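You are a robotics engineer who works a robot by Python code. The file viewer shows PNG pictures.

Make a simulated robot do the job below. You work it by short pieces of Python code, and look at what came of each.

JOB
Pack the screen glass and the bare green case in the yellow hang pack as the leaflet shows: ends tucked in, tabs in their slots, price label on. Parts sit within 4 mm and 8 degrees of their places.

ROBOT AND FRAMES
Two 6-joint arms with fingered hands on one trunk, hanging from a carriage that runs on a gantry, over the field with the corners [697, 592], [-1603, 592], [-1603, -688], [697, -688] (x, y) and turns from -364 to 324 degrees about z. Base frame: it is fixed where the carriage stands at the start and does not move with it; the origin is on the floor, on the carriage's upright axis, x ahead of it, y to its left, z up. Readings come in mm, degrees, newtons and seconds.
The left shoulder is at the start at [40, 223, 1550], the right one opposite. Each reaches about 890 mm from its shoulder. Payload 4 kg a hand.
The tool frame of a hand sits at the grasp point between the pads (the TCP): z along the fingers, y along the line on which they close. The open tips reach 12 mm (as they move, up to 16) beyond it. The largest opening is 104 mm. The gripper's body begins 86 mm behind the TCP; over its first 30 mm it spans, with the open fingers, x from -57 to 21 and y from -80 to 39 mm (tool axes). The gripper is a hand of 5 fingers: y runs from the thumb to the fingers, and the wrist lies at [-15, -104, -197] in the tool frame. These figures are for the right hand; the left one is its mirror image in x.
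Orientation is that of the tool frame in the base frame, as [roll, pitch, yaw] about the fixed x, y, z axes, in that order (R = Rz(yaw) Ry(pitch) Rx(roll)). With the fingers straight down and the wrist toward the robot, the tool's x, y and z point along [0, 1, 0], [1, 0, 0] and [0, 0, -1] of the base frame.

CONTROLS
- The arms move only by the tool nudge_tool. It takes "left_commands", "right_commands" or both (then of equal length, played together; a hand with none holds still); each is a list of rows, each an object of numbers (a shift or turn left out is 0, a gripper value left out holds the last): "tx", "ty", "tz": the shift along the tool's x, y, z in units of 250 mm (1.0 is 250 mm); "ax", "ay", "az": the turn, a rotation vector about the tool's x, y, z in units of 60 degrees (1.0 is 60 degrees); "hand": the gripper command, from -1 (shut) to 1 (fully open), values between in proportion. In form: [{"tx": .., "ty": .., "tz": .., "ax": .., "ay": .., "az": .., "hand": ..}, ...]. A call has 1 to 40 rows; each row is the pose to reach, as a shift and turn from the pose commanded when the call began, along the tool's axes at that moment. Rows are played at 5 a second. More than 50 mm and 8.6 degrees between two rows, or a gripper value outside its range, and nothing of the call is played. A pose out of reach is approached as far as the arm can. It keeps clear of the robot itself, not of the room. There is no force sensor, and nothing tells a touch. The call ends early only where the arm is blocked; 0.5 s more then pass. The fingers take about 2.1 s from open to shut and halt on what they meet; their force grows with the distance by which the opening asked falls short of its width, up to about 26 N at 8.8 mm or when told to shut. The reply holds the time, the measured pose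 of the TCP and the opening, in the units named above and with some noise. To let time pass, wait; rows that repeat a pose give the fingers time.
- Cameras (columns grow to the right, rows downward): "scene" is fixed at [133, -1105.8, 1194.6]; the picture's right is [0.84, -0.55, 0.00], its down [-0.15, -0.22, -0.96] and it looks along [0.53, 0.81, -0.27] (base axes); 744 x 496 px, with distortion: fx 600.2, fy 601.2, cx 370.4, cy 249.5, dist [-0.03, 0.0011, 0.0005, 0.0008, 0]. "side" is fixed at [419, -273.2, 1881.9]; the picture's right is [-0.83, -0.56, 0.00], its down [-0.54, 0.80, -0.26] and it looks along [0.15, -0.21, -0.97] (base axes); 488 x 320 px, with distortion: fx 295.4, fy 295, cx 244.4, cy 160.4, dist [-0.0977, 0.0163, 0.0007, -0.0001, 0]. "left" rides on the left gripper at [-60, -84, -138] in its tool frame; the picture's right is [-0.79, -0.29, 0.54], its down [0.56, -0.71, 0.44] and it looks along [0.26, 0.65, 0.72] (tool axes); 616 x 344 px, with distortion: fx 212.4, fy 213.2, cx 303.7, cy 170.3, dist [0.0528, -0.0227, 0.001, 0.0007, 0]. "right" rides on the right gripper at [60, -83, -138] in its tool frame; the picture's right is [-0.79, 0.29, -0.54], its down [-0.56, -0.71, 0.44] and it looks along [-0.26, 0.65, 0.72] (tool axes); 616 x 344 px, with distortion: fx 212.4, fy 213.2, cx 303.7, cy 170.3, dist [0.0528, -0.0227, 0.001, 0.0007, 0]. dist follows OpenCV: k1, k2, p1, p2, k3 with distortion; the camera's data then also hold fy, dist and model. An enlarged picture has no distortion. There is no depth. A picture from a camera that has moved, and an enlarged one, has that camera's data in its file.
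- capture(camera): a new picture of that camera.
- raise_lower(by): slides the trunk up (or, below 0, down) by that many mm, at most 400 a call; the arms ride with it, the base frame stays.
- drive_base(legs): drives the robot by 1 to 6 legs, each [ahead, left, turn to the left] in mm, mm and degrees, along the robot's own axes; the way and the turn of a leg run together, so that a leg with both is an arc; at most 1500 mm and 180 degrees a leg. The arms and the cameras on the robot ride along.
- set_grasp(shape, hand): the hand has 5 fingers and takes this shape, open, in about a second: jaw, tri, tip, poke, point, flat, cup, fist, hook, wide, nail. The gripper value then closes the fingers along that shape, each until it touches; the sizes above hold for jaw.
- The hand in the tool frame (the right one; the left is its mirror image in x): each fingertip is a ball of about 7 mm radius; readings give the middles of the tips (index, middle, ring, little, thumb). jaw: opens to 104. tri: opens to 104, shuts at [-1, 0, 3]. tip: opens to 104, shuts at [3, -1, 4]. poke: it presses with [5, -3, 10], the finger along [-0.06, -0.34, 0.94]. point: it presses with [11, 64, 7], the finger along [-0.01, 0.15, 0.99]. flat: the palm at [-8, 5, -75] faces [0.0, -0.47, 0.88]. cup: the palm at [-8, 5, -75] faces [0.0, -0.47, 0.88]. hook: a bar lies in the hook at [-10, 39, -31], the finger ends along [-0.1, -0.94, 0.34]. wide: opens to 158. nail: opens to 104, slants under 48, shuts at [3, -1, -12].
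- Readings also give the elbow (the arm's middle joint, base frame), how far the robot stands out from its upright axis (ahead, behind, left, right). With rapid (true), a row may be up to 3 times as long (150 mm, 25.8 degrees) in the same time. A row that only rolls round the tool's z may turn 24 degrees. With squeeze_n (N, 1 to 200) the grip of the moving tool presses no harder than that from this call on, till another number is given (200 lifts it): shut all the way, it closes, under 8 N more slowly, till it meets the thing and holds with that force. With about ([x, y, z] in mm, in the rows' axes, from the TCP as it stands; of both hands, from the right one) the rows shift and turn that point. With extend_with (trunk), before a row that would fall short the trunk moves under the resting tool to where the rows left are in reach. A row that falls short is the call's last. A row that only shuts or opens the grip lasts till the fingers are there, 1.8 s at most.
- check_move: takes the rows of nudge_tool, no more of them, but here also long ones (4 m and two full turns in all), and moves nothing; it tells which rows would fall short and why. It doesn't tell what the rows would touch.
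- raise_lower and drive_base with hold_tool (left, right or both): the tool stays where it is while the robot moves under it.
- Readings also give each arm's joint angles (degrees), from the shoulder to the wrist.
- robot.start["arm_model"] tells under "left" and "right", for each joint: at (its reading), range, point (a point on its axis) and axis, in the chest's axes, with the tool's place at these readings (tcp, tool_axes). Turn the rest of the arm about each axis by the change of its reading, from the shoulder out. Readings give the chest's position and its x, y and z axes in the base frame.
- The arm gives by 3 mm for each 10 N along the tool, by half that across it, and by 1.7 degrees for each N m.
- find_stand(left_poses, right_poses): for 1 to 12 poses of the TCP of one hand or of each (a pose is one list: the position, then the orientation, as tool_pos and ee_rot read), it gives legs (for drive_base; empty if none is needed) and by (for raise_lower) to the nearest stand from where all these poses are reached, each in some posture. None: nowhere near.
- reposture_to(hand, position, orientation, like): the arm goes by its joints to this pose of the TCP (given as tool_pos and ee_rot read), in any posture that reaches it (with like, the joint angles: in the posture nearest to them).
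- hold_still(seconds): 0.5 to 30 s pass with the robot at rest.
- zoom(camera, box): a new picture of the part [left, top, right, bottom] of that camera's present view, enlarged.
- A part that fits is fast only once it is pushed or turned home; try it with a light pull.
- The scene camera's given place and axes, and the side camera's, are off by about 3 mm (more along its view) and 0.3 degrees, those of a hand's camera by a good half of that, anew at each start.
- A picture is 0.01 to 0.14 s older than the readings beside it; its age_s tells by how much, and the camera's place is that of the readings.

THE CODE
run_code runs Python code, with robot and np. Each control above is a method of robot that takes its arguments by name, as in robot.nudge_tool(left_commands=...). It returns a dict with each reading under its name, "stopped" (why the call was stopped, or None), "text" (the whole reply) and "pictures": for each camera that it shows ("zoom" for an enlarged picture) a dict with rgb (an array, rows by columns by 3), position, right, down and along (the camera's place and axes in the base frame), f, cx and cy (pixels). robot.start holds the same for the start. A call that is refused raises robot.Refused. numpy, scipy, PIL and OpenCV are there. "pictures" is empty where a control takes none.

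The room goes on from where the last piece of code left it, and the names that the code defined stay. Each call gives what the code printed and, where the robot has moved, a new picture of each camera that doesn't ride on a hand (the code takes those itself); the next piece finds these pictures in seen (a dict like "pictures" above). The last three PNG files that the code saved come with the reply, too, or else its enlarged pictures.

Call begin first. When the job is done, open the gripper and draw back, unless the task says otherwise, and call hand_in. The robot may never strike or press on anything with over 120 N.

Request:
begin()

```text
The code runs in /workdir/runs/start0.
t: 0.0
left_tool_pos: [623.1, -13.7, 980.8]
left_ee_rot: [-180.0, -0.1, 90.0]
left_grip_width: 103.5
left_shape: jaw
left_fingertips: [[-11.2, 58.6, 2.9], [9.5, 59.1, 3.7], [31.2, 58.9, 0.1], [55.2, 54.9, -17.8], [0.0, -59.2, 2.1]]
left_joint angles: [33.6, -15.8, 0.0, 41.4, 155.3, 40.6, -161.7]
left_elbow: [248.1, 131.9, 1288.9]
right_tool_pos: [333.8, -398.8, 1114.4]
right_ee_rot: [180.0, 0.0, 90.1]
right_grip_width: 103.8
right_shape: jaw
right_fingertips: [[11.2, 58.1, 3.0], [-10.0, 58.7, 4.6], [-31.2, 58.7, -0.1], [-55.2, 55.2, -18.1], [0.1, -58.8, 1.8]]
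right_joint angles: [-41.7, 56.7, 0.0, 128.1, 13.3, -45.1, 46.6]
right_elbow: [-62.1, -511.6, 1388.7]
trunk travel left (down, up): [-723.0, 77.0]
robot x, y, heading: [-0.5, -1.4, -0.2]
stands out: [698.0, 137.0, 292.0, 592.0]
chest position: [0.3, 0.5, 1550.7]
chest axes: [[1.0, 0.0, 0.0], [0.0, 1.0, 0.0], [0.0, 0.0, 1.0]]
at 0 s; pictures: scene, side
```

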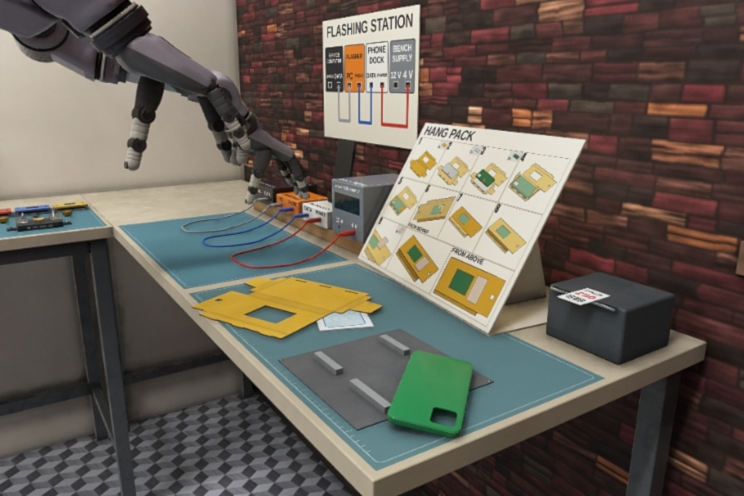

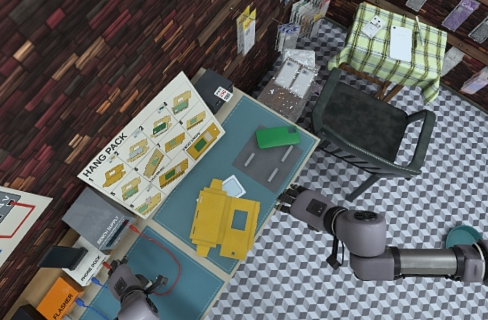

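```python
from PIL import Image
import json
print(robot.start.keys())
for k,v in robot.start.items():
    if k not in('pictures','text'): print(k,v)
def save(p,n):
    Image.fromarray(p['rgb']).save(n)
r=robot.zoom(camera='scene',box=[350,110,600,340]); save(r['pictures']['zoom'],'a.png'); print(r['text'])
r=robot.zoom(camera='side',box=[70,65,230,225]); save(r['pictures']['zoom'],'b.png')
r=robot.zoom(camera='side',box=[170,110,330,275]); save(r['pictures']['zoom'],'c.png')
print({k:v for k,v in r['pictures']['zoom'].items() if k!='rgb'}, r['pictures']['zoom']['rgb'].shape)
```

```text
dict_keys(['stopped', 'text', 't', 'left_tool_pos', 'left_ee_rot', 'left_grip_width', 'left_shape', 'left_fingertips', 'left_joint angles', 'left_elbow', 'right_tool_pos', 'right_ee_rot', 'right_grip_width', 'right_shape', 'right_fingertips', 'right_joint angles', 'right_elbow', 'trunk travel left (down, up)', 'robot x, y, heading', 'stands out', 'chest position', 'chest axes', 'pictures', 'arm_model'])
stopped None
t 0.0
left_tool_pos [623.1, -13.7, 980.8]
left_ee_rot [-180.0, -0.1, 90.0]
left_grip_width 103.5
left_shape jaw
left_fingertips [[-11.2, 58.6, 2.9], [9.5, 59.1, 3.7], [31.2, 58.9, 0.1], [55.2, 54.9, -17.8], [0.0, -59.2, 2.1]]
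left_joint angles [33.6, -15.8, 0.0, 41.4, 155.3, 40.6, -161.7]
left_elbow [248.1, 131.9, 1288.9]
right_tool_pos [333.8, -398.8, 1114.4]
right_ee_rot [180.0, 0.0, 90.1]
right_grip_width 103.8
right_shape jaw
right_fingertips [[11.2, 58.1, 3.0], [-10.0, 58.7, 4.6], [-31.2, 58.7, -0.1], [-55.2, 55.2, -18.1], [0.1, -58.8, 1.8]]
right_joint angles [-41.7, 56.7, 0.0, 128.1, 13.3, -45.1, 46.6]
right_elbow [-62.1, -511.6, 1388.7]
trunk travel left (down, up) [-723.0, 77.0]
robot x, y, heading [-0.5, -1.4, -0.2]
stands out [698.0, 137.0, 292.0, 592.0]
chest position [0.3, 0.5, 1550.7]
chest axes [[1.0, 0.0, 0.0], [0.0, 1.0, 0.0], [0.0, 0.0, 1.0]]
arm_model {'left': {'at': [33.59, -15.8, 0.0, 41.43, 155.31, 40.56, -161.72], 'range': [[-66.0, 170.0], [-23.0, 147.0], [0.0, 0.0], [2.0, 144.0], [-164.0, 164.0], [-115.0, 115.0], [-172.0, 172.0]], 'point': [[40.0, 152.4, 0.0], [40.0, 223.0, 0.0], [95.0, 194.9, -82.7], [248.4, 129.3, -259.1], [334.1, 103.7, -310.9], [518.0, 1.4, -372.1], [551.1, 1.4, -416.0]], 'axis': [[0.0, -1.0, 0.0], [0.833, 0.0, 0.5532], [0.0, 0.0, 0.0], [-0.1506, -0.9622, 0.2268], [-0.9503, 0.2041, 0.2349], [0.2506, 0.9495, 0.1887], [-0.6019, 0.0001, 0.7985]], 'slides': [False, False, False, False, False, False, False], 'tcp': [622.5, -13.6, -569.3], 'tool_axes': [[0.0001, 1.0, -0.0001], [1.0, -0.0001, 0.0002], [0.0002, -0.0001, -1.0]]}, 'right': {'at': [-41.73, 56.65, 0.0, 128.07, 13.34, -45.1, 46.64], 'range': [[-66.0, 170.0], [-23.0, 147.0], [0.0, 0.0], [2.0, 144.0], [-164.0, 164.0], [-115.0, 115.0], [-172.0, 172.0]], 'point': [[40.0, -152.3, 0.0], [40.0, -223.0, 0.0], [2.2, -309.2, -42.3], [-63.3, -510.5, -161.3], [22.3, -479.5, -210.3], [229.4, -414.2, -239.9], [262.5, -414.2, -283.8]], 'axis': [[0.0, -1.0, 0.0], [-0.7463, 0.0, 0.6656], [0.0, 0.0, 0.0], [0.556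, -0.5497, 0.6234], [0.8132, 0.5151, -0.271], [0.5807, -0.6866, 0.4374], [0.6017, 0.0001, -0.7987]], 'slides': [False, False, False, False, False, False, False], 'tcp': [333.8, -399.2, -437.1], 'tool_axes': [[-0.0001, 1.0, 0.0001], [1.0, 0.0001, -0.0001], [-0.0001, 0.0001, -1.0]]}}
2.17 times; it has an f, cx and cy of its own
{'position': array([ 419. , -273.2, 1881.9]), 'right': array([-0.8267, -0.5627,  0.    ]), 'down': array([-0.5435,  0.7986, -0.2586]), 'along': array([ 0.1455, -0.2138, -0.966 ]), 'f': 562.9, 'cx': 232.8, 'cy': 97.3, 'age_s': 0.08} (321, 488, 3)
at 0 s; pictures: a.png, b.png, c.png
```

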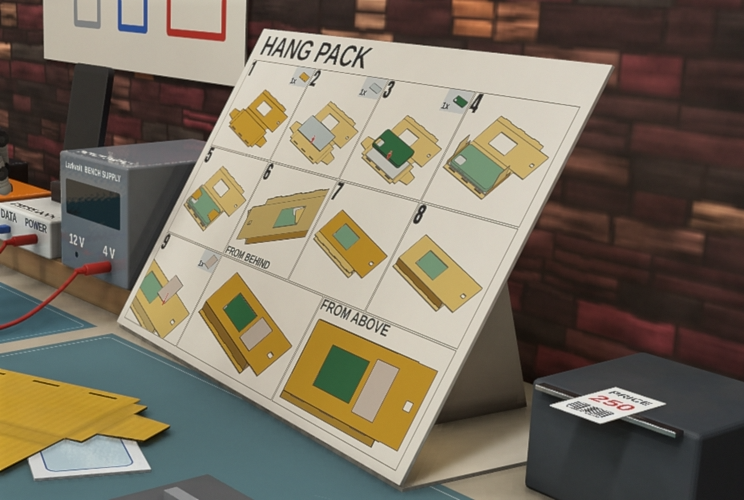

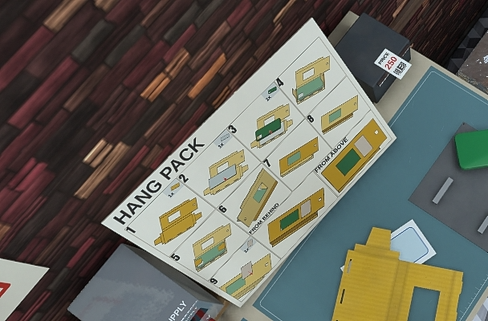

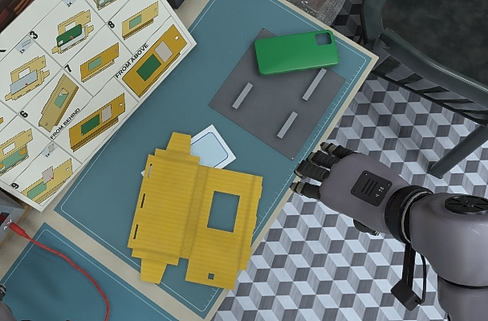

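```python
def zs(cam,box,n):
    r=robot.zoom(camera=cam,box=box); p=r['pictures']['zoom']; save(p,n); return p
zs('scene',[405,135,495,195],'a.png')
zs('scene',[470,140,570,210],'b.png')
zs('scene',[380,175,470,235],'c.png')
```

```text
at 0 s; pictures: a.png, b.png, c.png
```

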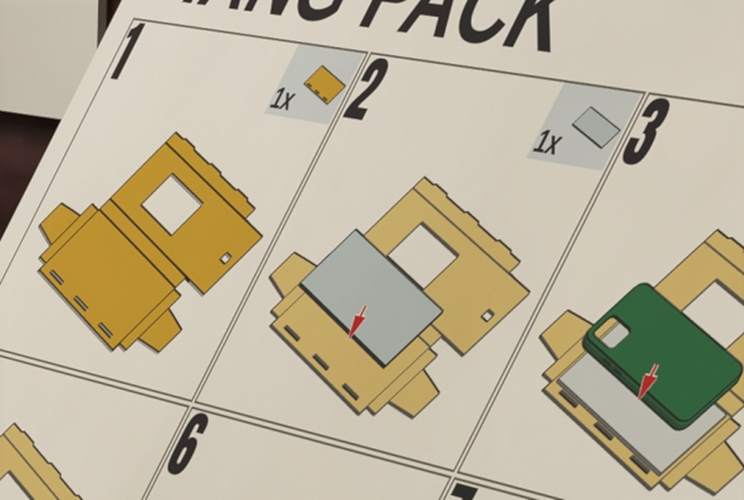

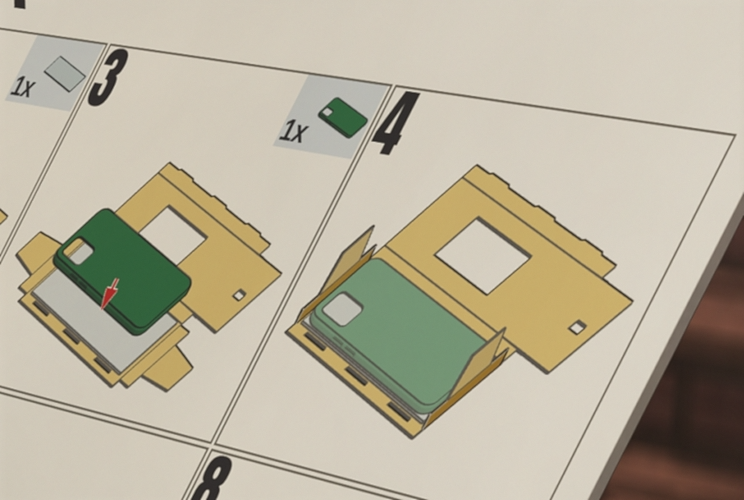

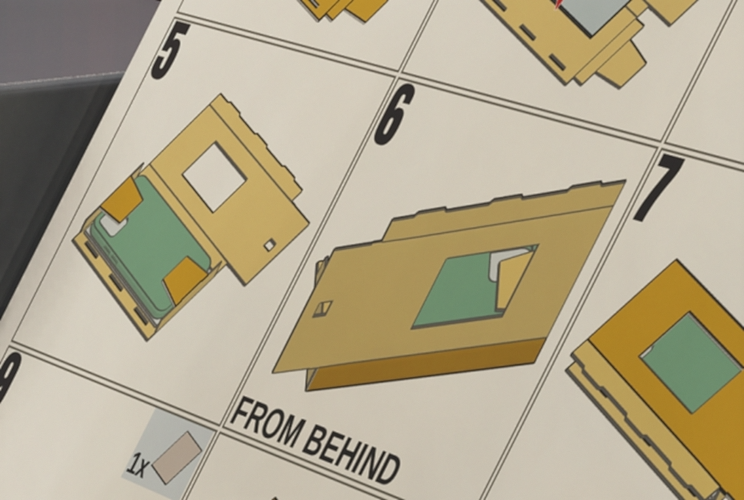

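```python
zs('scene',[445,195,545,265],'a.png')
zs('scene',[355,220,455,295],'b.png')
zs('scene',[425,240,535,325],'c.png')
```

```text
at 0 s; pictures: a.png, b.png, c.png
```

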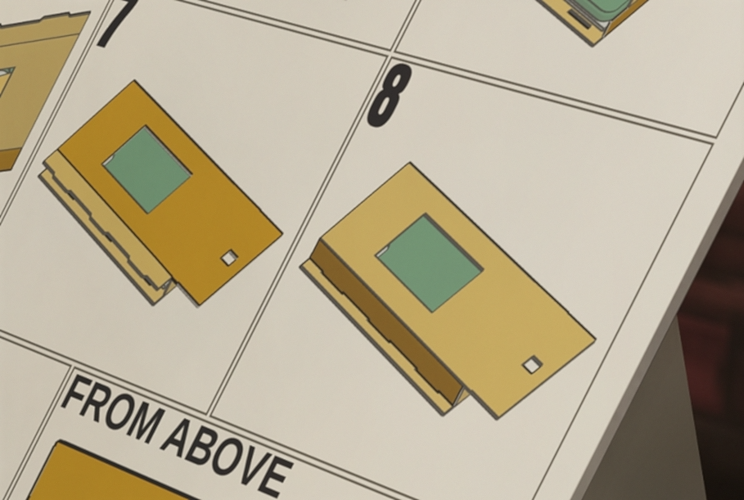

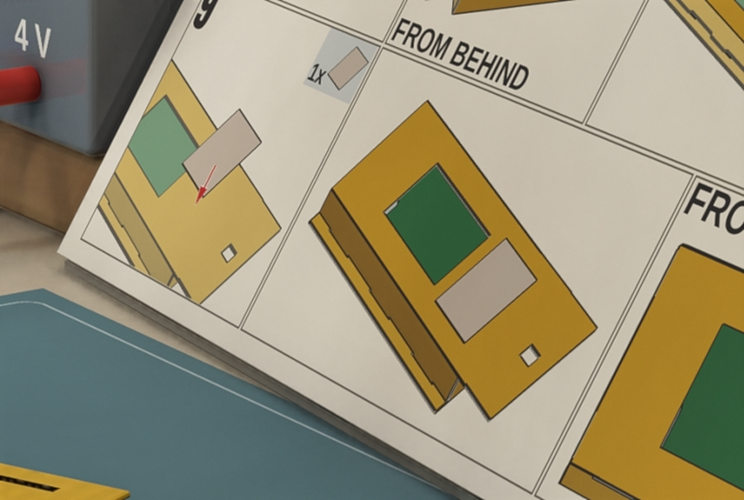

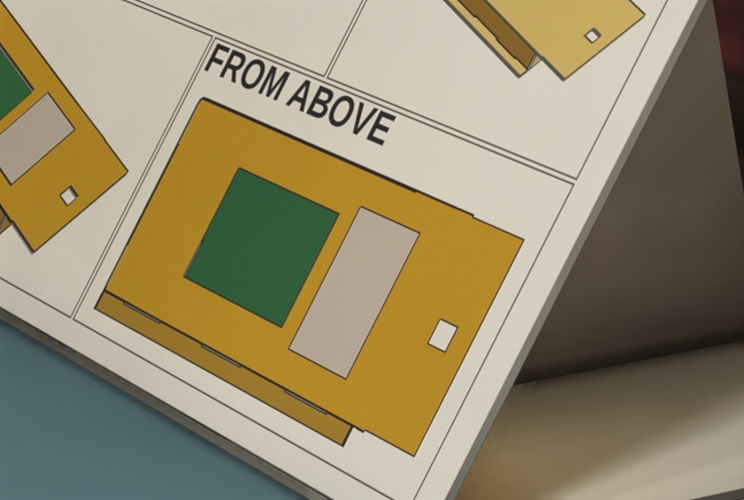

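```python
zs('scene',[185,255,395,355],'a.png')
zs('scene',[270,315,510,450],'b.png')
zs('side',[180,165,280,270],'c.png')
```

```text
at 0 s; pictures: a.png, b.png, c.png
```

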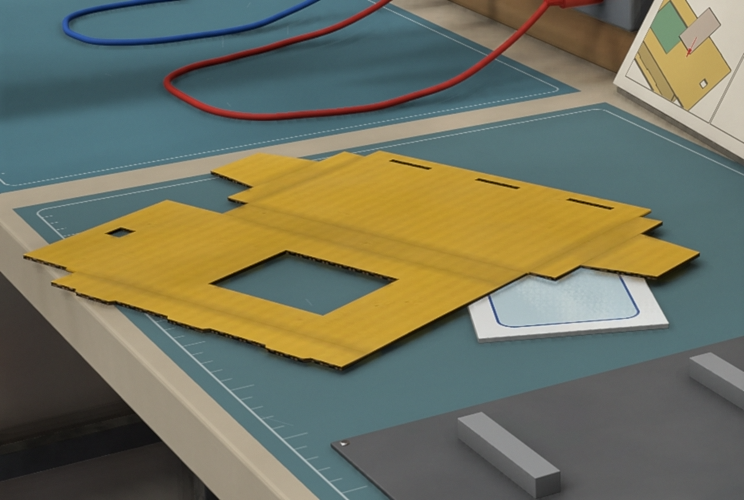

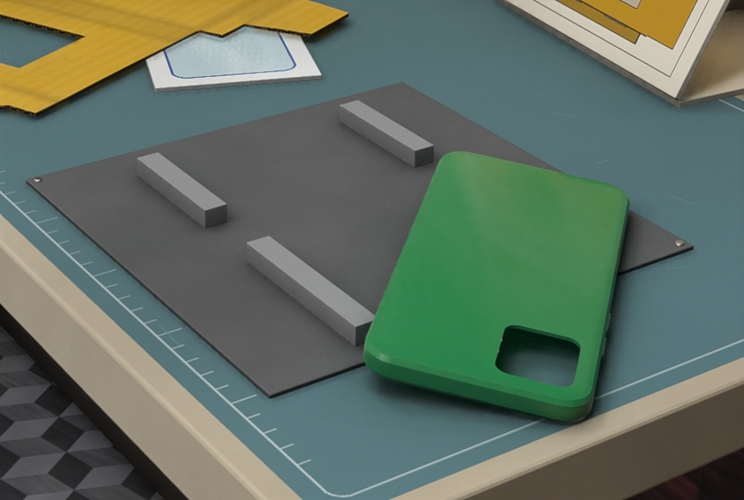

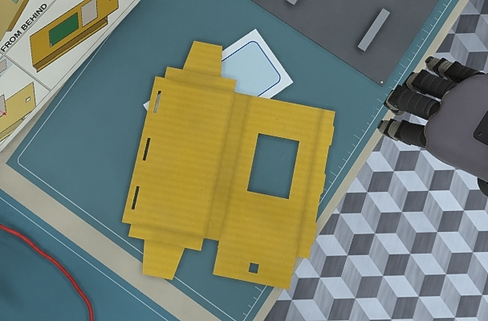

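```python
import cv2
from scipy.spatial.transform import Rotation as Rot
np.set_printoptions(precision=1,suppress=True,linewidth=160)
def ray(p,uv):
    u,v=uv
    f=p['f']; fy=p.get('fy',f)
    x=(u-p['cx'])/f; y=(v-p['cy'])/fy
    if 'dist' in p:
        K=np.array([[f,0,p['cx']],[0,fy,p['cy']],[0,0,1.]])
        x,y=cv2.undistortPoints(np.array([[[u,v]]],float),K,np.array(p['dist'],float))[0,0]
    d=x*np.array(p['right'])+y*np.array(p['down'])+np.array(p['along'])
    return np.array(p['position'],float),d/np.linalg.norm(d)
def onz(p,uv,z):
    o,d=ray(p,uv); return o+d*(z-o[2])/d[2]
def tri(*obs):
    A=np.zeros((3,3));b=np.zeros(3);rs=[]
    for p,uv in obs:
        o,d=ray(p,uv);M=np.eye(3)-np.outer(d,d);A+=M;b+=M@o;rs.append((o,M))
    X=np.linalg.solve(A,b)
    return X,[round(float(np.linalg.norm(M@(X-o))),1) for o,M in rs]
def proj(p,X):
    X=np.atleast_2d(np.array(X,float))-np.array(p['position'])
    c=np.stack([X@np.array(p['right']),X@np.array(p['down']),X@np.array(p['along'])],1)
    f=p['f']; fy=p.get('fy',f)
    x=c[:,0]/c[:,2];y=c[:,1]/c[:,2]
    if 'dist' in p:
        k1,k2,p1,p2,k3=p['dist']; r2=x*x+y*y; s=1+k1*r2+k2*r2**2+k3*r2**3
        x,y=x*s+2*p1*x*y+p2*(r2+2*x*x), y*s+p1*(r2+2*y*y)+2*p2*x*y
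    return np.stack([x*f+p['cx'],y*fy+p['cy']],1)
A1=zs('scene',[185,255,395,355],'a.png')
A2=zs('scene',[270,315,510,450],'b.png')
B1=zs('side',[180,165,280,270],'c.png')
B2=zs('side',[225,115,315,205],'d.png')
for p in (A1,B1,seen['scene'] if 'seen' in globals() and seen else robot.start['pictures']['scene']): print({k:v for k,v in p.items() if k!='rgb'})
# blank corners
for a,b in [((344,368),(335,111)),((25,257),(291,289)),((166,201),(214,274)),((699,254),(193,41)),((658,277),(222,46)),((211,172),(172,279)),((478,339),(292,85)),((668,323),(254,29)),((324,314),(299,141)),((210,283),(291,198))]:
    print(tri((A1,a),(B1,b)))
```

```text
{'position': array([  133. , -1105.8,  1194.6]), 'right': array([ 0.8, -0.5,  0. ]), 'down': array([-0.1, -0.2, -1. ]), 'along': array([ 0.5,  0.8, -0.3]), 'f': 2118.6, 'cx': 657.2, 'cy': 53.7, 'age_s': 0.09}
{'position': array([ 419. , -273.2, 1881.9]), 'right': array([-0.8, -0.6,  0. ]), 'down': array([-0.5,  0.8, -0.3]), 'along': array([ 0.1, -0.2, -1. ]), 'f': 885.8, 'cx': 288.0, 'cy': -13.8, 'age_s': 0.08}
{'position': array([  133. , -1105.8,  1194.6]), 'right': array([ 0.8, -0.5,  0. ]), 'down': array([-0.1, -0.2, -1. ]), 'along': array([ 0.5,  0.8, -0.3]), 'f': 600.2, 'cx': 370.4, 'cy': 249.5, 'fy': 601.2, 'dist': array([-0.,  0.,  0.,  0.,  0.]), 'model': 'radial', 'age_s': 0.09}
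(array([ 444.1, -406.7,  859.7]), [0.5, 0.5])
(array([ 377.4, -217.7,  858.5]), [0.2, 0.2])
(array([ 455.7, -182.9,  859.4]), [0.3, 0.3])
(array([ 627.1, -381.1,  860.4]), [0.6, 0.6])
(array([ 595.7, -395.5,  861. ]), [0.2, 0.2])
(array([ 490.6, -152.5,  858.9]), [0.6, 0.6])
(array([ 502.9, -404.4,  857.1]), [0.4, 0.4])
(array([ 576.4, -433.6,  857.7]), [0.7, 0.7])
(array([ 459.2, -355. ,  860.8]), [0.5, 0.5])
(array([ 431.9, -297.9,  861.1]), [0.3, 0.3])
at 0 s; pictures: b.png, c.png, d.png
```

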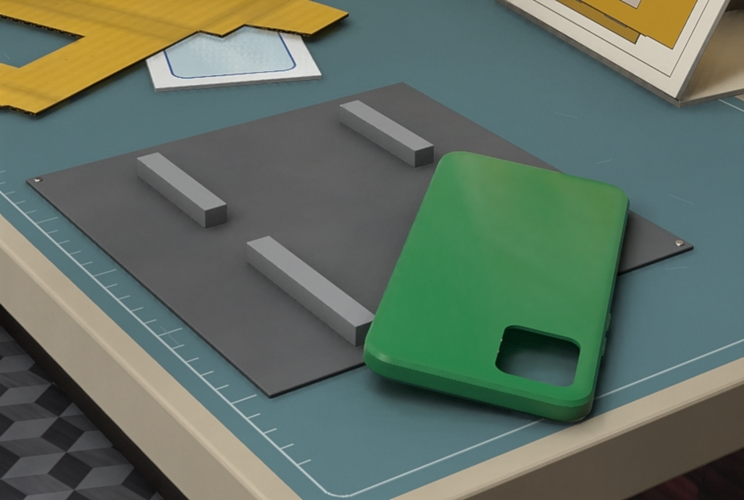

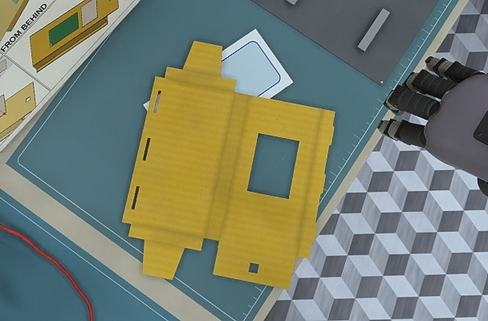

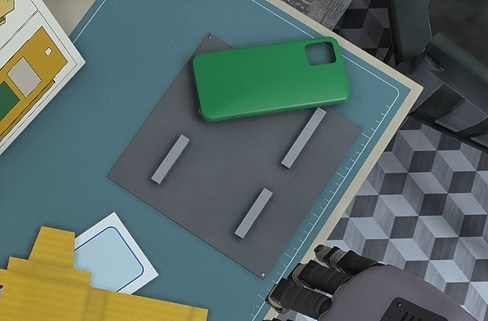

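```python
def ortho(p,z,x0,x1,y0,y1,s=2.0,grid=50,name=None):
    # picture: up = +x, left = +y
    xs=np.arange(x1,x0,-1/s); ys=np.arange(y1,y0,-1/s)
    X,Y=np.meshgrid(xs,ys,indexing='ij')
    P=np.stack([X.ravel(),Y.ravel(),np.full(X.size,z)],1)
    uv=proj(p,P).astype(np.float32)
    behind=((P-np.array(p['position']))@np.array(p['along']))<=1
    uv[behind]=-100
    im=cv2.remap(p['rgb'],uv[:,0].reshape(X.shape),uv[:,1].reshape(X.shape),cv2.INTER_CUBIC)
    im=np.ascontiguousarray(im)
    if grid:
        ov=im.copy()
        for x in np.arange(np.ceil(x0/grid)*grid,x1,grid):
            r=int(round((x1-x)*s)); cv2.line(ov,(0,r),(im.shape[1],r),(255,255,255),1)
        for y in np.arange(np.ceil(y0/grid)*grid,y1,grid):
            c=int(round((y1-y)*s)); cv2.line(ov,(c,0),(c,im.shape[0]),(255,255,255),1)
        im=cv2.addWeighted(im,0.75,ov,0.25,0)
        for x in np.arange(np.ceil(x0/grid)*grid,x1,grid):
            r=int(round((x1-x)*s)); cv2.putText(im,str(int(x)),(2,r-2),0,0.4,(255,0,255),1)
        for y in np.arange(np.ceil(y0/grid)*grid,y1,grid):
            c=int(round((y1-y)*s)); cv2.putText(im,str(int(y)),(c+2,12),0,0.4,(255,0,255),1)
    if name: Image.fromarray(im).save(name)
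    return im
S=zs('side',[150,70,330,280],'d.png')
ortho(S,858,340,860,-820,-100,s=1.6,name='a.png')
for c,n in (('left','b.png'),('right','c.png')):
    r=robot.capture(camera=c); save(r['pictures'][c],n)
print(r['text'])
for a,b in [((26,181),(264,280)),((272,397),(364,128)),((693,247),(208,33)),((402,83),(106,175)),((205,210),(264,187)),((226,205),(272,191)),((136,157),(235,235)),((247,242),(281,163)),((357,327),(319,108)),((339,104),(151,179)),((415,152),(182,135))]:
    print(tri((A2,a),(B2,b)))
```

```text
taken
(array([ 413.8, -461.7,  857.8]), [0.9, 0.9])
(array([ 413.9, -651.2,  857.9]), [0.5, 0.5])
(array([ 604. , -649. ,  856.1]), [0.2, 0.2])
(array([ 603.5, -461.5,  857.3]), [1.2, 1.2])
(array([ 460.2, -537.1,  865. ]), [5.6, 5.6])
(array([ 458.3, -541. ,  867.6]), [2.3, 2.3])
(array([ 458.6, -480.4,  865.1]), [4.3, 4.3])
(array([ 460. , -567.8,  864.8]), [5.0, 5.0])
(array([ 459.9, -639.4,  864. ]), [4.2, 4.2])
(array([ 559.4, -480.5,  865. ]), [4.5, 4.5])
(array([ 559.7, -536.5,  863.8]), [4.3, 4.3])
at 0 s; pictures: a.png, b.png, c.png
```

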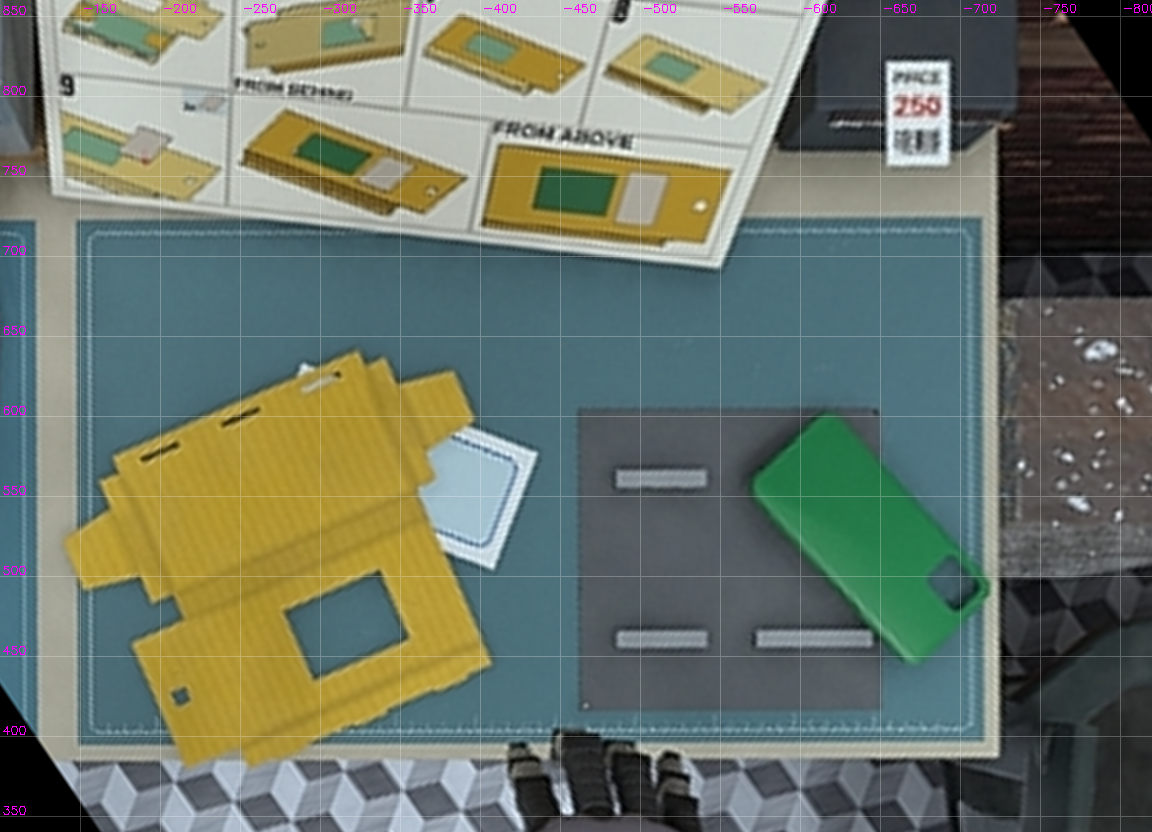

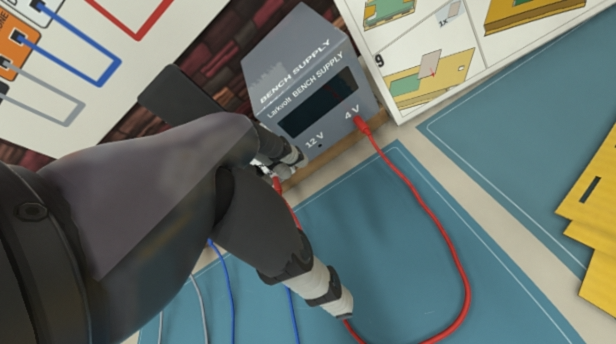

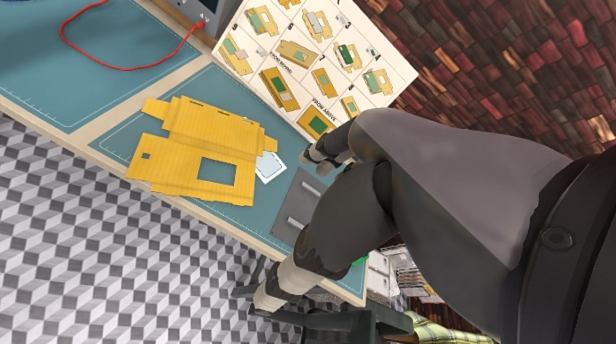

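```python
import time
from scipy.spatial.transform import Slerp
ST={'last':robot.start}
def Rm(rpy): return Rot.from_euler('xyz',rpy,degrees=True).as_matrix()
def rpy(R): return Rot.from_matrix(R).as_euler('xyz',degrees=True)
def meas(h,r=None):
    r=r or ST['last']; return np.array(r[h+'_tool_pos'],float),Rm(r[h+'_ee_rot'])
CMD={h:meas(h) for h in('left','right')}
def sync(h=None):
    for k in ([h] if h else ['left','right']): CMD[k]=meas(k)
def Rx(a): return Rot.from_euler('x',a,degrees=True).as_matrix()
def Ry(a): return Rot.from_euler('y',a,degrees=True).as_matrix()
def Rz(a): return Rot.from_euler('z',a,degrees=True).as_matrix()
R0=np.array([[0,1,0],[1,0,0],[0,0,-1.]]).T
def row(h,p,R,g=None,base=None):
    p0,Rr=base or CMD[h]
    t=Rr.T@(np.array(p)-p0)/250; a=Rot.from_matrix(Rr.T@R).as_rotvec(degrees=True)/60
    d=dict(tx=float(t[0]),ty=float(t[1]),tz=float(t[2]),ax=float(a[0]),ay=float(a[1]),az=float(a[2]))
    if g is not None: d['hand']=float(g)
    return d
def interp(a,b,n):
    s=Slerp([0,1],Rot.from_matrix([a[1],b[1]]))
    return [(a[0]+(np.array(b[0])-a[0])*t,s(t).as_matrix()) for t in np.arange(1,n+1)/n]
def nsteps(a,b,mm,deg):
    return max(1,int(np.ceil(max(np.linalg.norm(np.array(b[0])-a[0])/mm,np.degrees(Rot.from_matrix(a[1].T@b[1]).magnitude())/deg))))
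def report(hs=('left','right')):
    r=ST['last']
    for h in hs:
        p,R=meas(h); e=p-CMD[h][0]; ea=Rot.from_matrix(R@CMD[h][1].T).as_rotvec(degrees=True)
        print(h,'pos',p,'rpy',np.array(r[h+'_ee_rot']),'err',e,ea,'w',r[h+'_grip_width'],'q',np.array(r[h+'_joint angles']).round(0))
def play(seq,quiet=False,**kw):
    # seq: {hand:[(p,R[,g]),...]} equal length
    n=len(next(iter(seq.values()))); ok=True
    for i in range(0,n,40):
        args={h+'_commands':[row(h,*s) for s in v[i:i+40]] for h,v in seq.items()}
        r=robot.nudge_tool(**args,**kw); ST['last']=r
        for h,v in seq.items():
            s=v[i:i+40][-1]; CMD[h]=(np.array(s[0],float),s[1])
        if r['stopped']:
            print('STOPPED',r['stopped']); report(seq.keys()); ok=False
            for h in seq: sync(h)
            break
    if not quiet: report(seq.keys())
    return ok
def go(h,p=None,R=None,g=None,mm=30,deg=7,quiet=False,**kw):
    b=(CMD[h][0] if p is None else np.array(p,float),CMD[h][1] if R is None else R)
    s=interp(CMD[h],b,nsteps(CMD[h],b,mm,deg))
    return play({h:[(a,c,g) for a,c in s]},quiet=quiet,**kw)
def rel(h,d,**kw): return go(h,CMD[h][0]+np.array(d,float),**kw)
def grip(h,g,n=1,**kw):
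    return play({h:[(CMD[h][0],CMD[h][1],g)]*n},**kw)
def chk(h,poses):
    r=robot.check_move(**{h+'_commands':[row(h,p,R) for p,R in poses]}); print(r['text']); return r
def cap(c,n=None):
    p=robot.capture(camera=c)['pictures'][c]
    if n: save(p,n)
    return p
go('left',[420,100,1120],R0)
print(ST['last']['text'])
```

```text
left pos [616.6 -11.1 985.5] rpy [-180.    -0.1   90. ] err [ 196.6 -111.1 -134.5] [ 0.1  0.  -0. ] w 103.5 q [  30.  -16.    0.   47.  156.   43. -164.]
t: 0.7
left_tool_pos: [616.6, -11.1, 985.5]
left_ee_rot: [-180.0, -0.1, 90.0]
left_grip_width: 103.5
left_shape: jaw
left_fingertips: [[-11.2, 58.6, 2.9], [9.5, 59.1, 3.7], [31.2, 58.9, 0.1], [55.2, 54.9, -17.8], [0.0, -59.2, 2.1]]
left_joint angles: [30.5, -15.9, 0.0, 47.2, 156.4, 43.0, -164.2]
left_elbow: [237.0, 129.1, 1279.9]
left hand out of reach, approached as far as the arm can: row 1 (row 1: the arm would meet the robot's body; short by 18.0 mm and 0.0 degrees)
right_tool_pos: [334.0, -398.9, 1114.4]
right_ee_rot: [180.0, 0.0, 90.1]
right_grip_width: 103.8
right_shape: jaw
right_fingertips: [[11.2, 58.1, 3.0], [-10.0, 58.7, 4.6], [-31.2, 58.7, -0.1], [-55.2, 55.2, -18.1], [0.1, -58.8, 1.8]]
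right_joint angles: [-41.7, 56.7, 0.0, 128.1, 13.4, -45.1, 46.6]
right_elbow: [-62.1, -511.6, 1388.7]
left joints allow a turn about the tool's z of: [0.0, 0.0]
trunk travel left (down, up): [-723.0, 77.0]
robot x, y, heading: [-0.5, -1.4, -0.2]
stands out: [692.0, 136.0, 292.0, 592.0]
chest position: [0.4, 0.5, 1550.7]
chest axes: [[1.0, 0.0, 0.0001], [0.0, 1.0, 0.0], [-0.0001, 0.0, 1.0]]
at 1 s; pictures: scene, side
```

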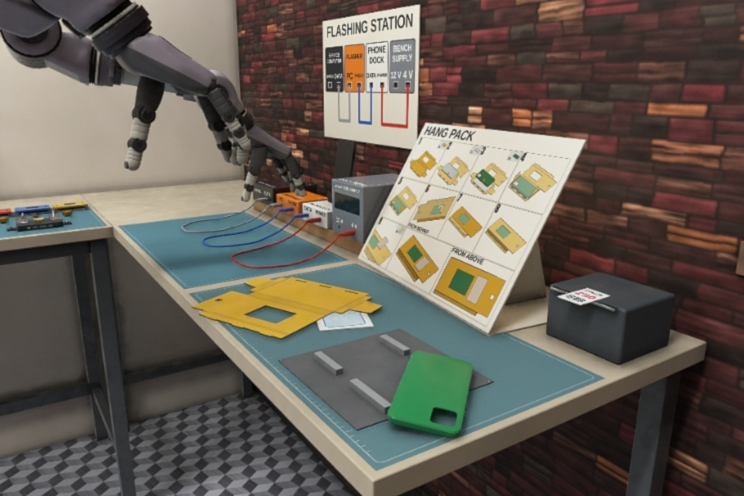

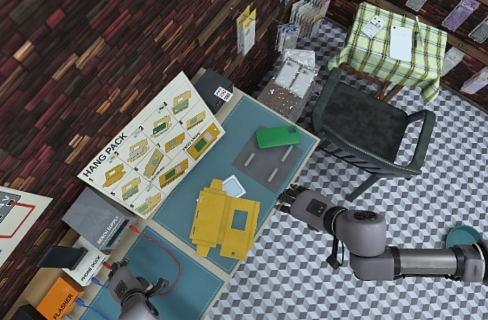

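```python
sync()
def play(seq,quiet=False,**kw):
    n=len(next(iter(seq.values()))); ok=True
    for i in range(0,n,40):
        args={h+'_commands':[row(h,*s) for s in v[i:i+40]] for h,v in seq.items()}
        r=robot.nudge_tool(**args,**kw); ST['last']=r
        for h,v in seq.items():
            s=v[i:i+40][-1]; CMD[h]=(np.array(s[0],float),s[1])
        extra=[l for l in r['text'].split('\n') if l.split(':')[0] not in r and not l.startswith('at ') and 'joints allow' not in l]
        if extra: print('NOTE',extra)
        if r['stopped'] or 'out of reach' in r['text']:
            print('STOPPED',r['stopped']); report(seq.keys())
            for h in seq: sync(h)
            raise RuntimeError('stopped')
    if not quiet: report(seq.keys())
    return ok
AM=robot.start['arm_model']
def chest(r=None):
    r=r or ST['last']; return np.array(r['chest position'],float),np.array(r['chest axes'],float).T
def fk(h,q,ch=None,full=False):
    m=AM[h]; R=np.eye(3); t=np.zeros(3); pts=[]
    for i in range(7):
        ax=np.array(m['axis'][i],float); pt=np.array(m['point'][i],float)
        pts.append(R@pt+t)
        if np.linalg.norm(ax)<0.5: continue
        Ri=Rot.from_rotvec(ax/np.linalg.norm(ax)*np.radians(q[i]-m['at'][i])).as_matrix()
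        t=R@(pt-Ri@pt)+t; R=R@Ri
    p=R@np.array(m['tcp'])+t; Rt=R@np.array(m['tool_axes']).T
    c,Rc=ch or chest()
    if full: return Rc@p+c,Rc@Rt,np.array(pts)@Rc.T+c
    return Rc@p+c,Rc@Rt
from scipy.optimize import least_squares
IDX=[0,1,3,4,5,6]
def ik(h,p,R,q0=None,ch=None):
    q0=np.array(ST['last'][h+'_joint angles'] if q0 is None else q0,float)
    rg=np.array(AM[h]['range'])[IDX]
    def f(x):
        q=np.zeros(7);q[IDX]=x; a,b=fk(h,q,ch)
        return np.r_[a-p,Rot.from_matrix(b@R.T).as_rotvec(degrees=True)*4]
    s=least_squares(f,np.clip(q0[IDX],rg[:,0]+.1,rg[:,1]-.1),bounds=(rg[:,0],rg[:,1]),max_nfev=60)
    q=np.zeros(7);q[IDX]=s.x
    return q,np.linalg.norm(s.fun)
def ikall(h,p,R,ch=None,n=14):
    rg=np.array(AM[h]['range']); out=[]; rs=np.random.RandomState(0)
    for i in range(n):
        q,e=ik(h,np.array(p,float),R,rs.uniform(rg[:,0],rg[:,1]),ch)
        if e<1 and not any(np.abs(q-o).max()<2 for o in out): out.append(q)
    return out
print(fk('left',ST['last']['left_joint angles']))
print(ikall('left',[334,399,1114],R0))
print(ikall('left',[450,200,1050],R0))
print(ikall('right',[450,-200,1050],R0))
for yaw in (-90,-45,0,45,90):
    print(yaw,ikall('right',[500,-100,880],Rz(yaw)@R0))
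```

```text
(array([615.9,  -9.2, 985.5]), array([[ 0.,  1., -0.],
       [ 1., -0.,  0.],
       [ 0., -0., -1.]]))
[array([-63.4,  90.8,   0. , 121.4, -19.3, -33.1, 107.2]), array([ -40.1,   88.8,    0. ,  120.4, -155.9,   33.1, -111.8]), array([-41.7,  56.5,   0. , 128.2,  13.3, -45.3,  46.5])]
[array([ -5. , -14.6,   0. , 107.2, -12. , -64.8,  -4.7])]
[array([ -5. , -14.4,   0. , 107.3, -11.8, -64.9,  -4.7])]
-90 []
-45 [array([ 17.7, -20. ,   0. ,  30.7, -73.1, -47.3,  99.5])]
0 [array([  9.2, -17.1,   0. ,  51.4, -35.1, -26.8,  24. ])]
45 [array([  16.5,    0.7,    0. ,   41.7, -136. ,   38.9,  104.6]), array([ 15.2,  -9.8,   0. ,  56.5,  21.7, -46.6, -56.2])]
90 []
at 1 s; pictures: none, as the robot has not moved
```

```python
def do(fn,**kw):
    r=getattr(robot,fn)(**kw); ST['last']=r
    extra=[l for l in r['text'].split('\n') if l.split(':')[0] not in r and not l.startswith('at ') and 'joints allow' not in l]
    if extra or r['stopped']: print('NOTE',extra,r['stopped'])
    if fn in('raise_lower','drive_base','reposture_to'):
        sync(); print('base',r['robot x, y, heading'],'chest',r['chest position'])
    return r
do('raise_lower',by=70)
do('drive_base',legs=[[-250,0,0]])
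report()
c=chest()[0]
p=c+np.array([400,260,-430])
qs=ikall('left',p,R0);print(qs)
q,e=ik('left',p,R0,[-20,20,0,120,0,-55,20]);print(q,e)
do('reposture_to',hand='left',position=list(p),orientation=[180,0,90],like=list(q))
report()
```

```text
base [-0.5, -1.4, -0.2] chest [-0.1, 0.6, 1621.4]
base [-253.6, 0.1, 0.0] chest [-251.3, 0.2, 1620.3]
left pos [ 363.6  -10.5 1055.1] rpy [-180.    -0.1   90. ] err [0. 0. 0.] [0. 0. 0.] w 103.6 q [  30.  -16.    0.   47.  156.   43. -164.]
right pos [  81.7 -399.7 1182.2] rpy [180.    0.   90.1] err [0. 0. 0.] [0. 0. 0.] w 103.6 q [-42.  57.   0. 128.  13. -45.  47.]
[array([ -10.3,   33.4,    0. ,  122.8, -156.9,   71.9, -161.7]), array([-10.3,  -3.3,   0. , 127.1,  -2.3, -79.8,  -2. ])]
[-10.3  -3.3   0.  127.1  -2.3 -79.8  -2. ] 3.7406207672363655e-13
base [-247.7, -0.3, -0.2] chest [-251.8, 0.2, 1620.1]
left pos [ 148.7  260.4 1190.4] rpy [179.7   0.1  90.2] err [0. 0. 0.] [0. 0. 0.] w 103.7 q [-10.  -4.   0. 127.  -2. -79.  -2.]
right pos [  81.3 -399.7 1182.4] rpy [180.    0.   90.1] err [0. 0. 0.] [0. 0. 0.] w 103.6 q [-42.  57.   0. 128.  13. -45.  47.]
at 9 s; pictures: scene, side
```

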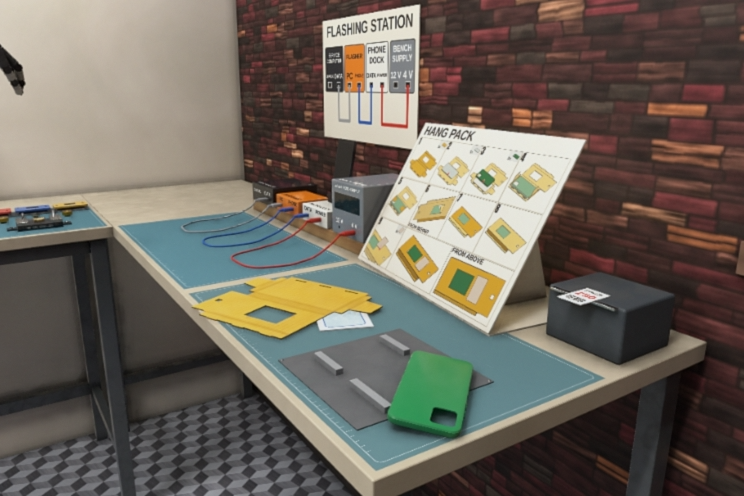

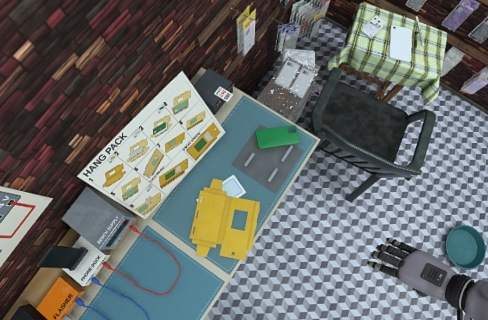

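```python
go('right',[150,-260,1190],R0)
do('drive_base',legs=[[230,-400,0]])
report()
L=cap('left','a.png');Rr=cap('right','b.png')
print({k:v for k,v in L.items() if k!='rgb'})
```

```text
right pos [ 150.7 -260.6 1192. ] rpy [-179.9    0.1   90.1] err [ 0.7 -0.6  2. ] [-0.1  0.1  0.1] w 103.6 q [-10.  -3.   0. 127.  -2. -80.  -2.]
base [-19.8, -404.3, 0.1] chest [-19.8, -405.6, 1620.2]
left pos [ 381.8 -146.  1189.9] rpy [179.7   0.1  90.1] err [0. 0. 0.] [0. 0. 0.] w 103.7 q [-10.  -3.   0. 127.  -2. -79.  -2.]
right pos [ 383.5 -664.9 1189.7] rpy [180.   0.  90.] err [0. 0. 0.] [0. 0. 0.] w 103.6 q [-10.  -3.   0. 127.  -2. -80.  -2.]
{'position': array([ 298.6, -207.1, 1328.4]), 'right': array([-0.3, -0.8, -0.5]), 'down': array([-0.7,  0.6, -0.4]), 'along': array([ 0.7,  0.3, -0.7]), 'f': 212.4, 'cx': 303.7, 'cy': 170.3, 'fy': 213.2, 'dist': array([ 0.1, -0. ,  0. ,  0. ,  0. ]), 'model': 'radial', 'age_s': 0.038}
at 14 s; pictures: scene, side, a.png, b.png
```

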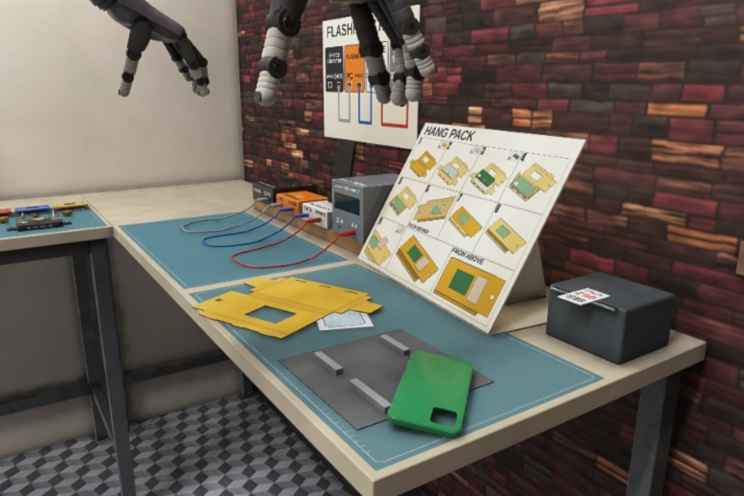

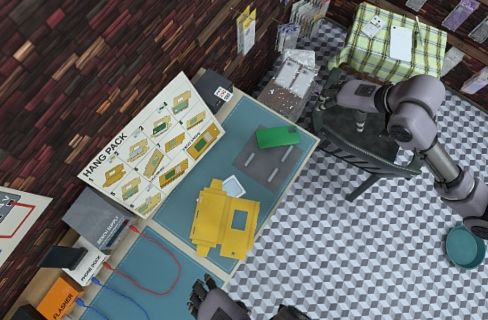

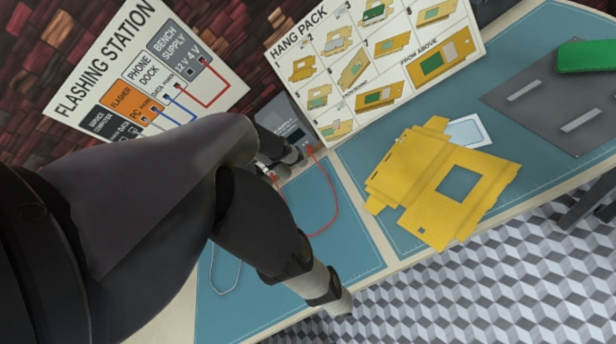

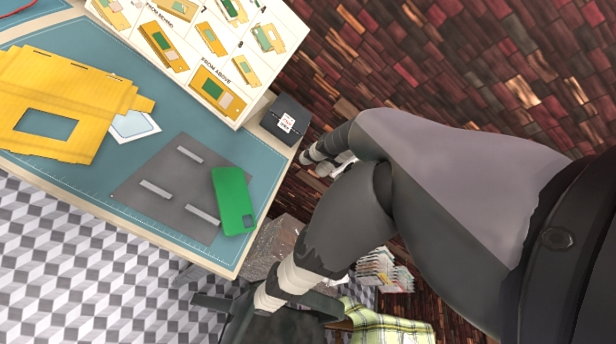

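```python
def zat(cam,X,half,n=None):
    # zoom about a 3D point, half = half-width in mm
    p=cap(cam); uv=proj(p,X)[0]; d=(np.array(X)-p['position'])@p['along']
    H,W=p['rgb'].shape[:2]; w=half*p['f']/d; hh=w*H/W
    w=max(w,W/12.); hh=max(hh,H/12.)
    box=[max(0,uv[0]-w),max(0,uv[1]-hh),min(W,uv[0]+w),min(H,uv[1]+hh)]
    q=robot.zoom(camera=cam,box=[int(round(b)) for b in box])['pictures']['zoom']
    if n: save(q,n)
    return q
L1=zat('left',[510,-280,860],230)
ortho(L1,860,360,660,-460,-120,s=3,name='a.png')
R1=zat('right',[520,-590,860],220)
ortho(R1,865,380,660,-760,-420,s=3,name='b.png')
S1=zat('side',[510,-280,860],220)
ortho(S1,860,360,660,-460,-120,s=3,name='c.png')
```

```text
at 14 s; pictures: a.png, b.png, c.png
```

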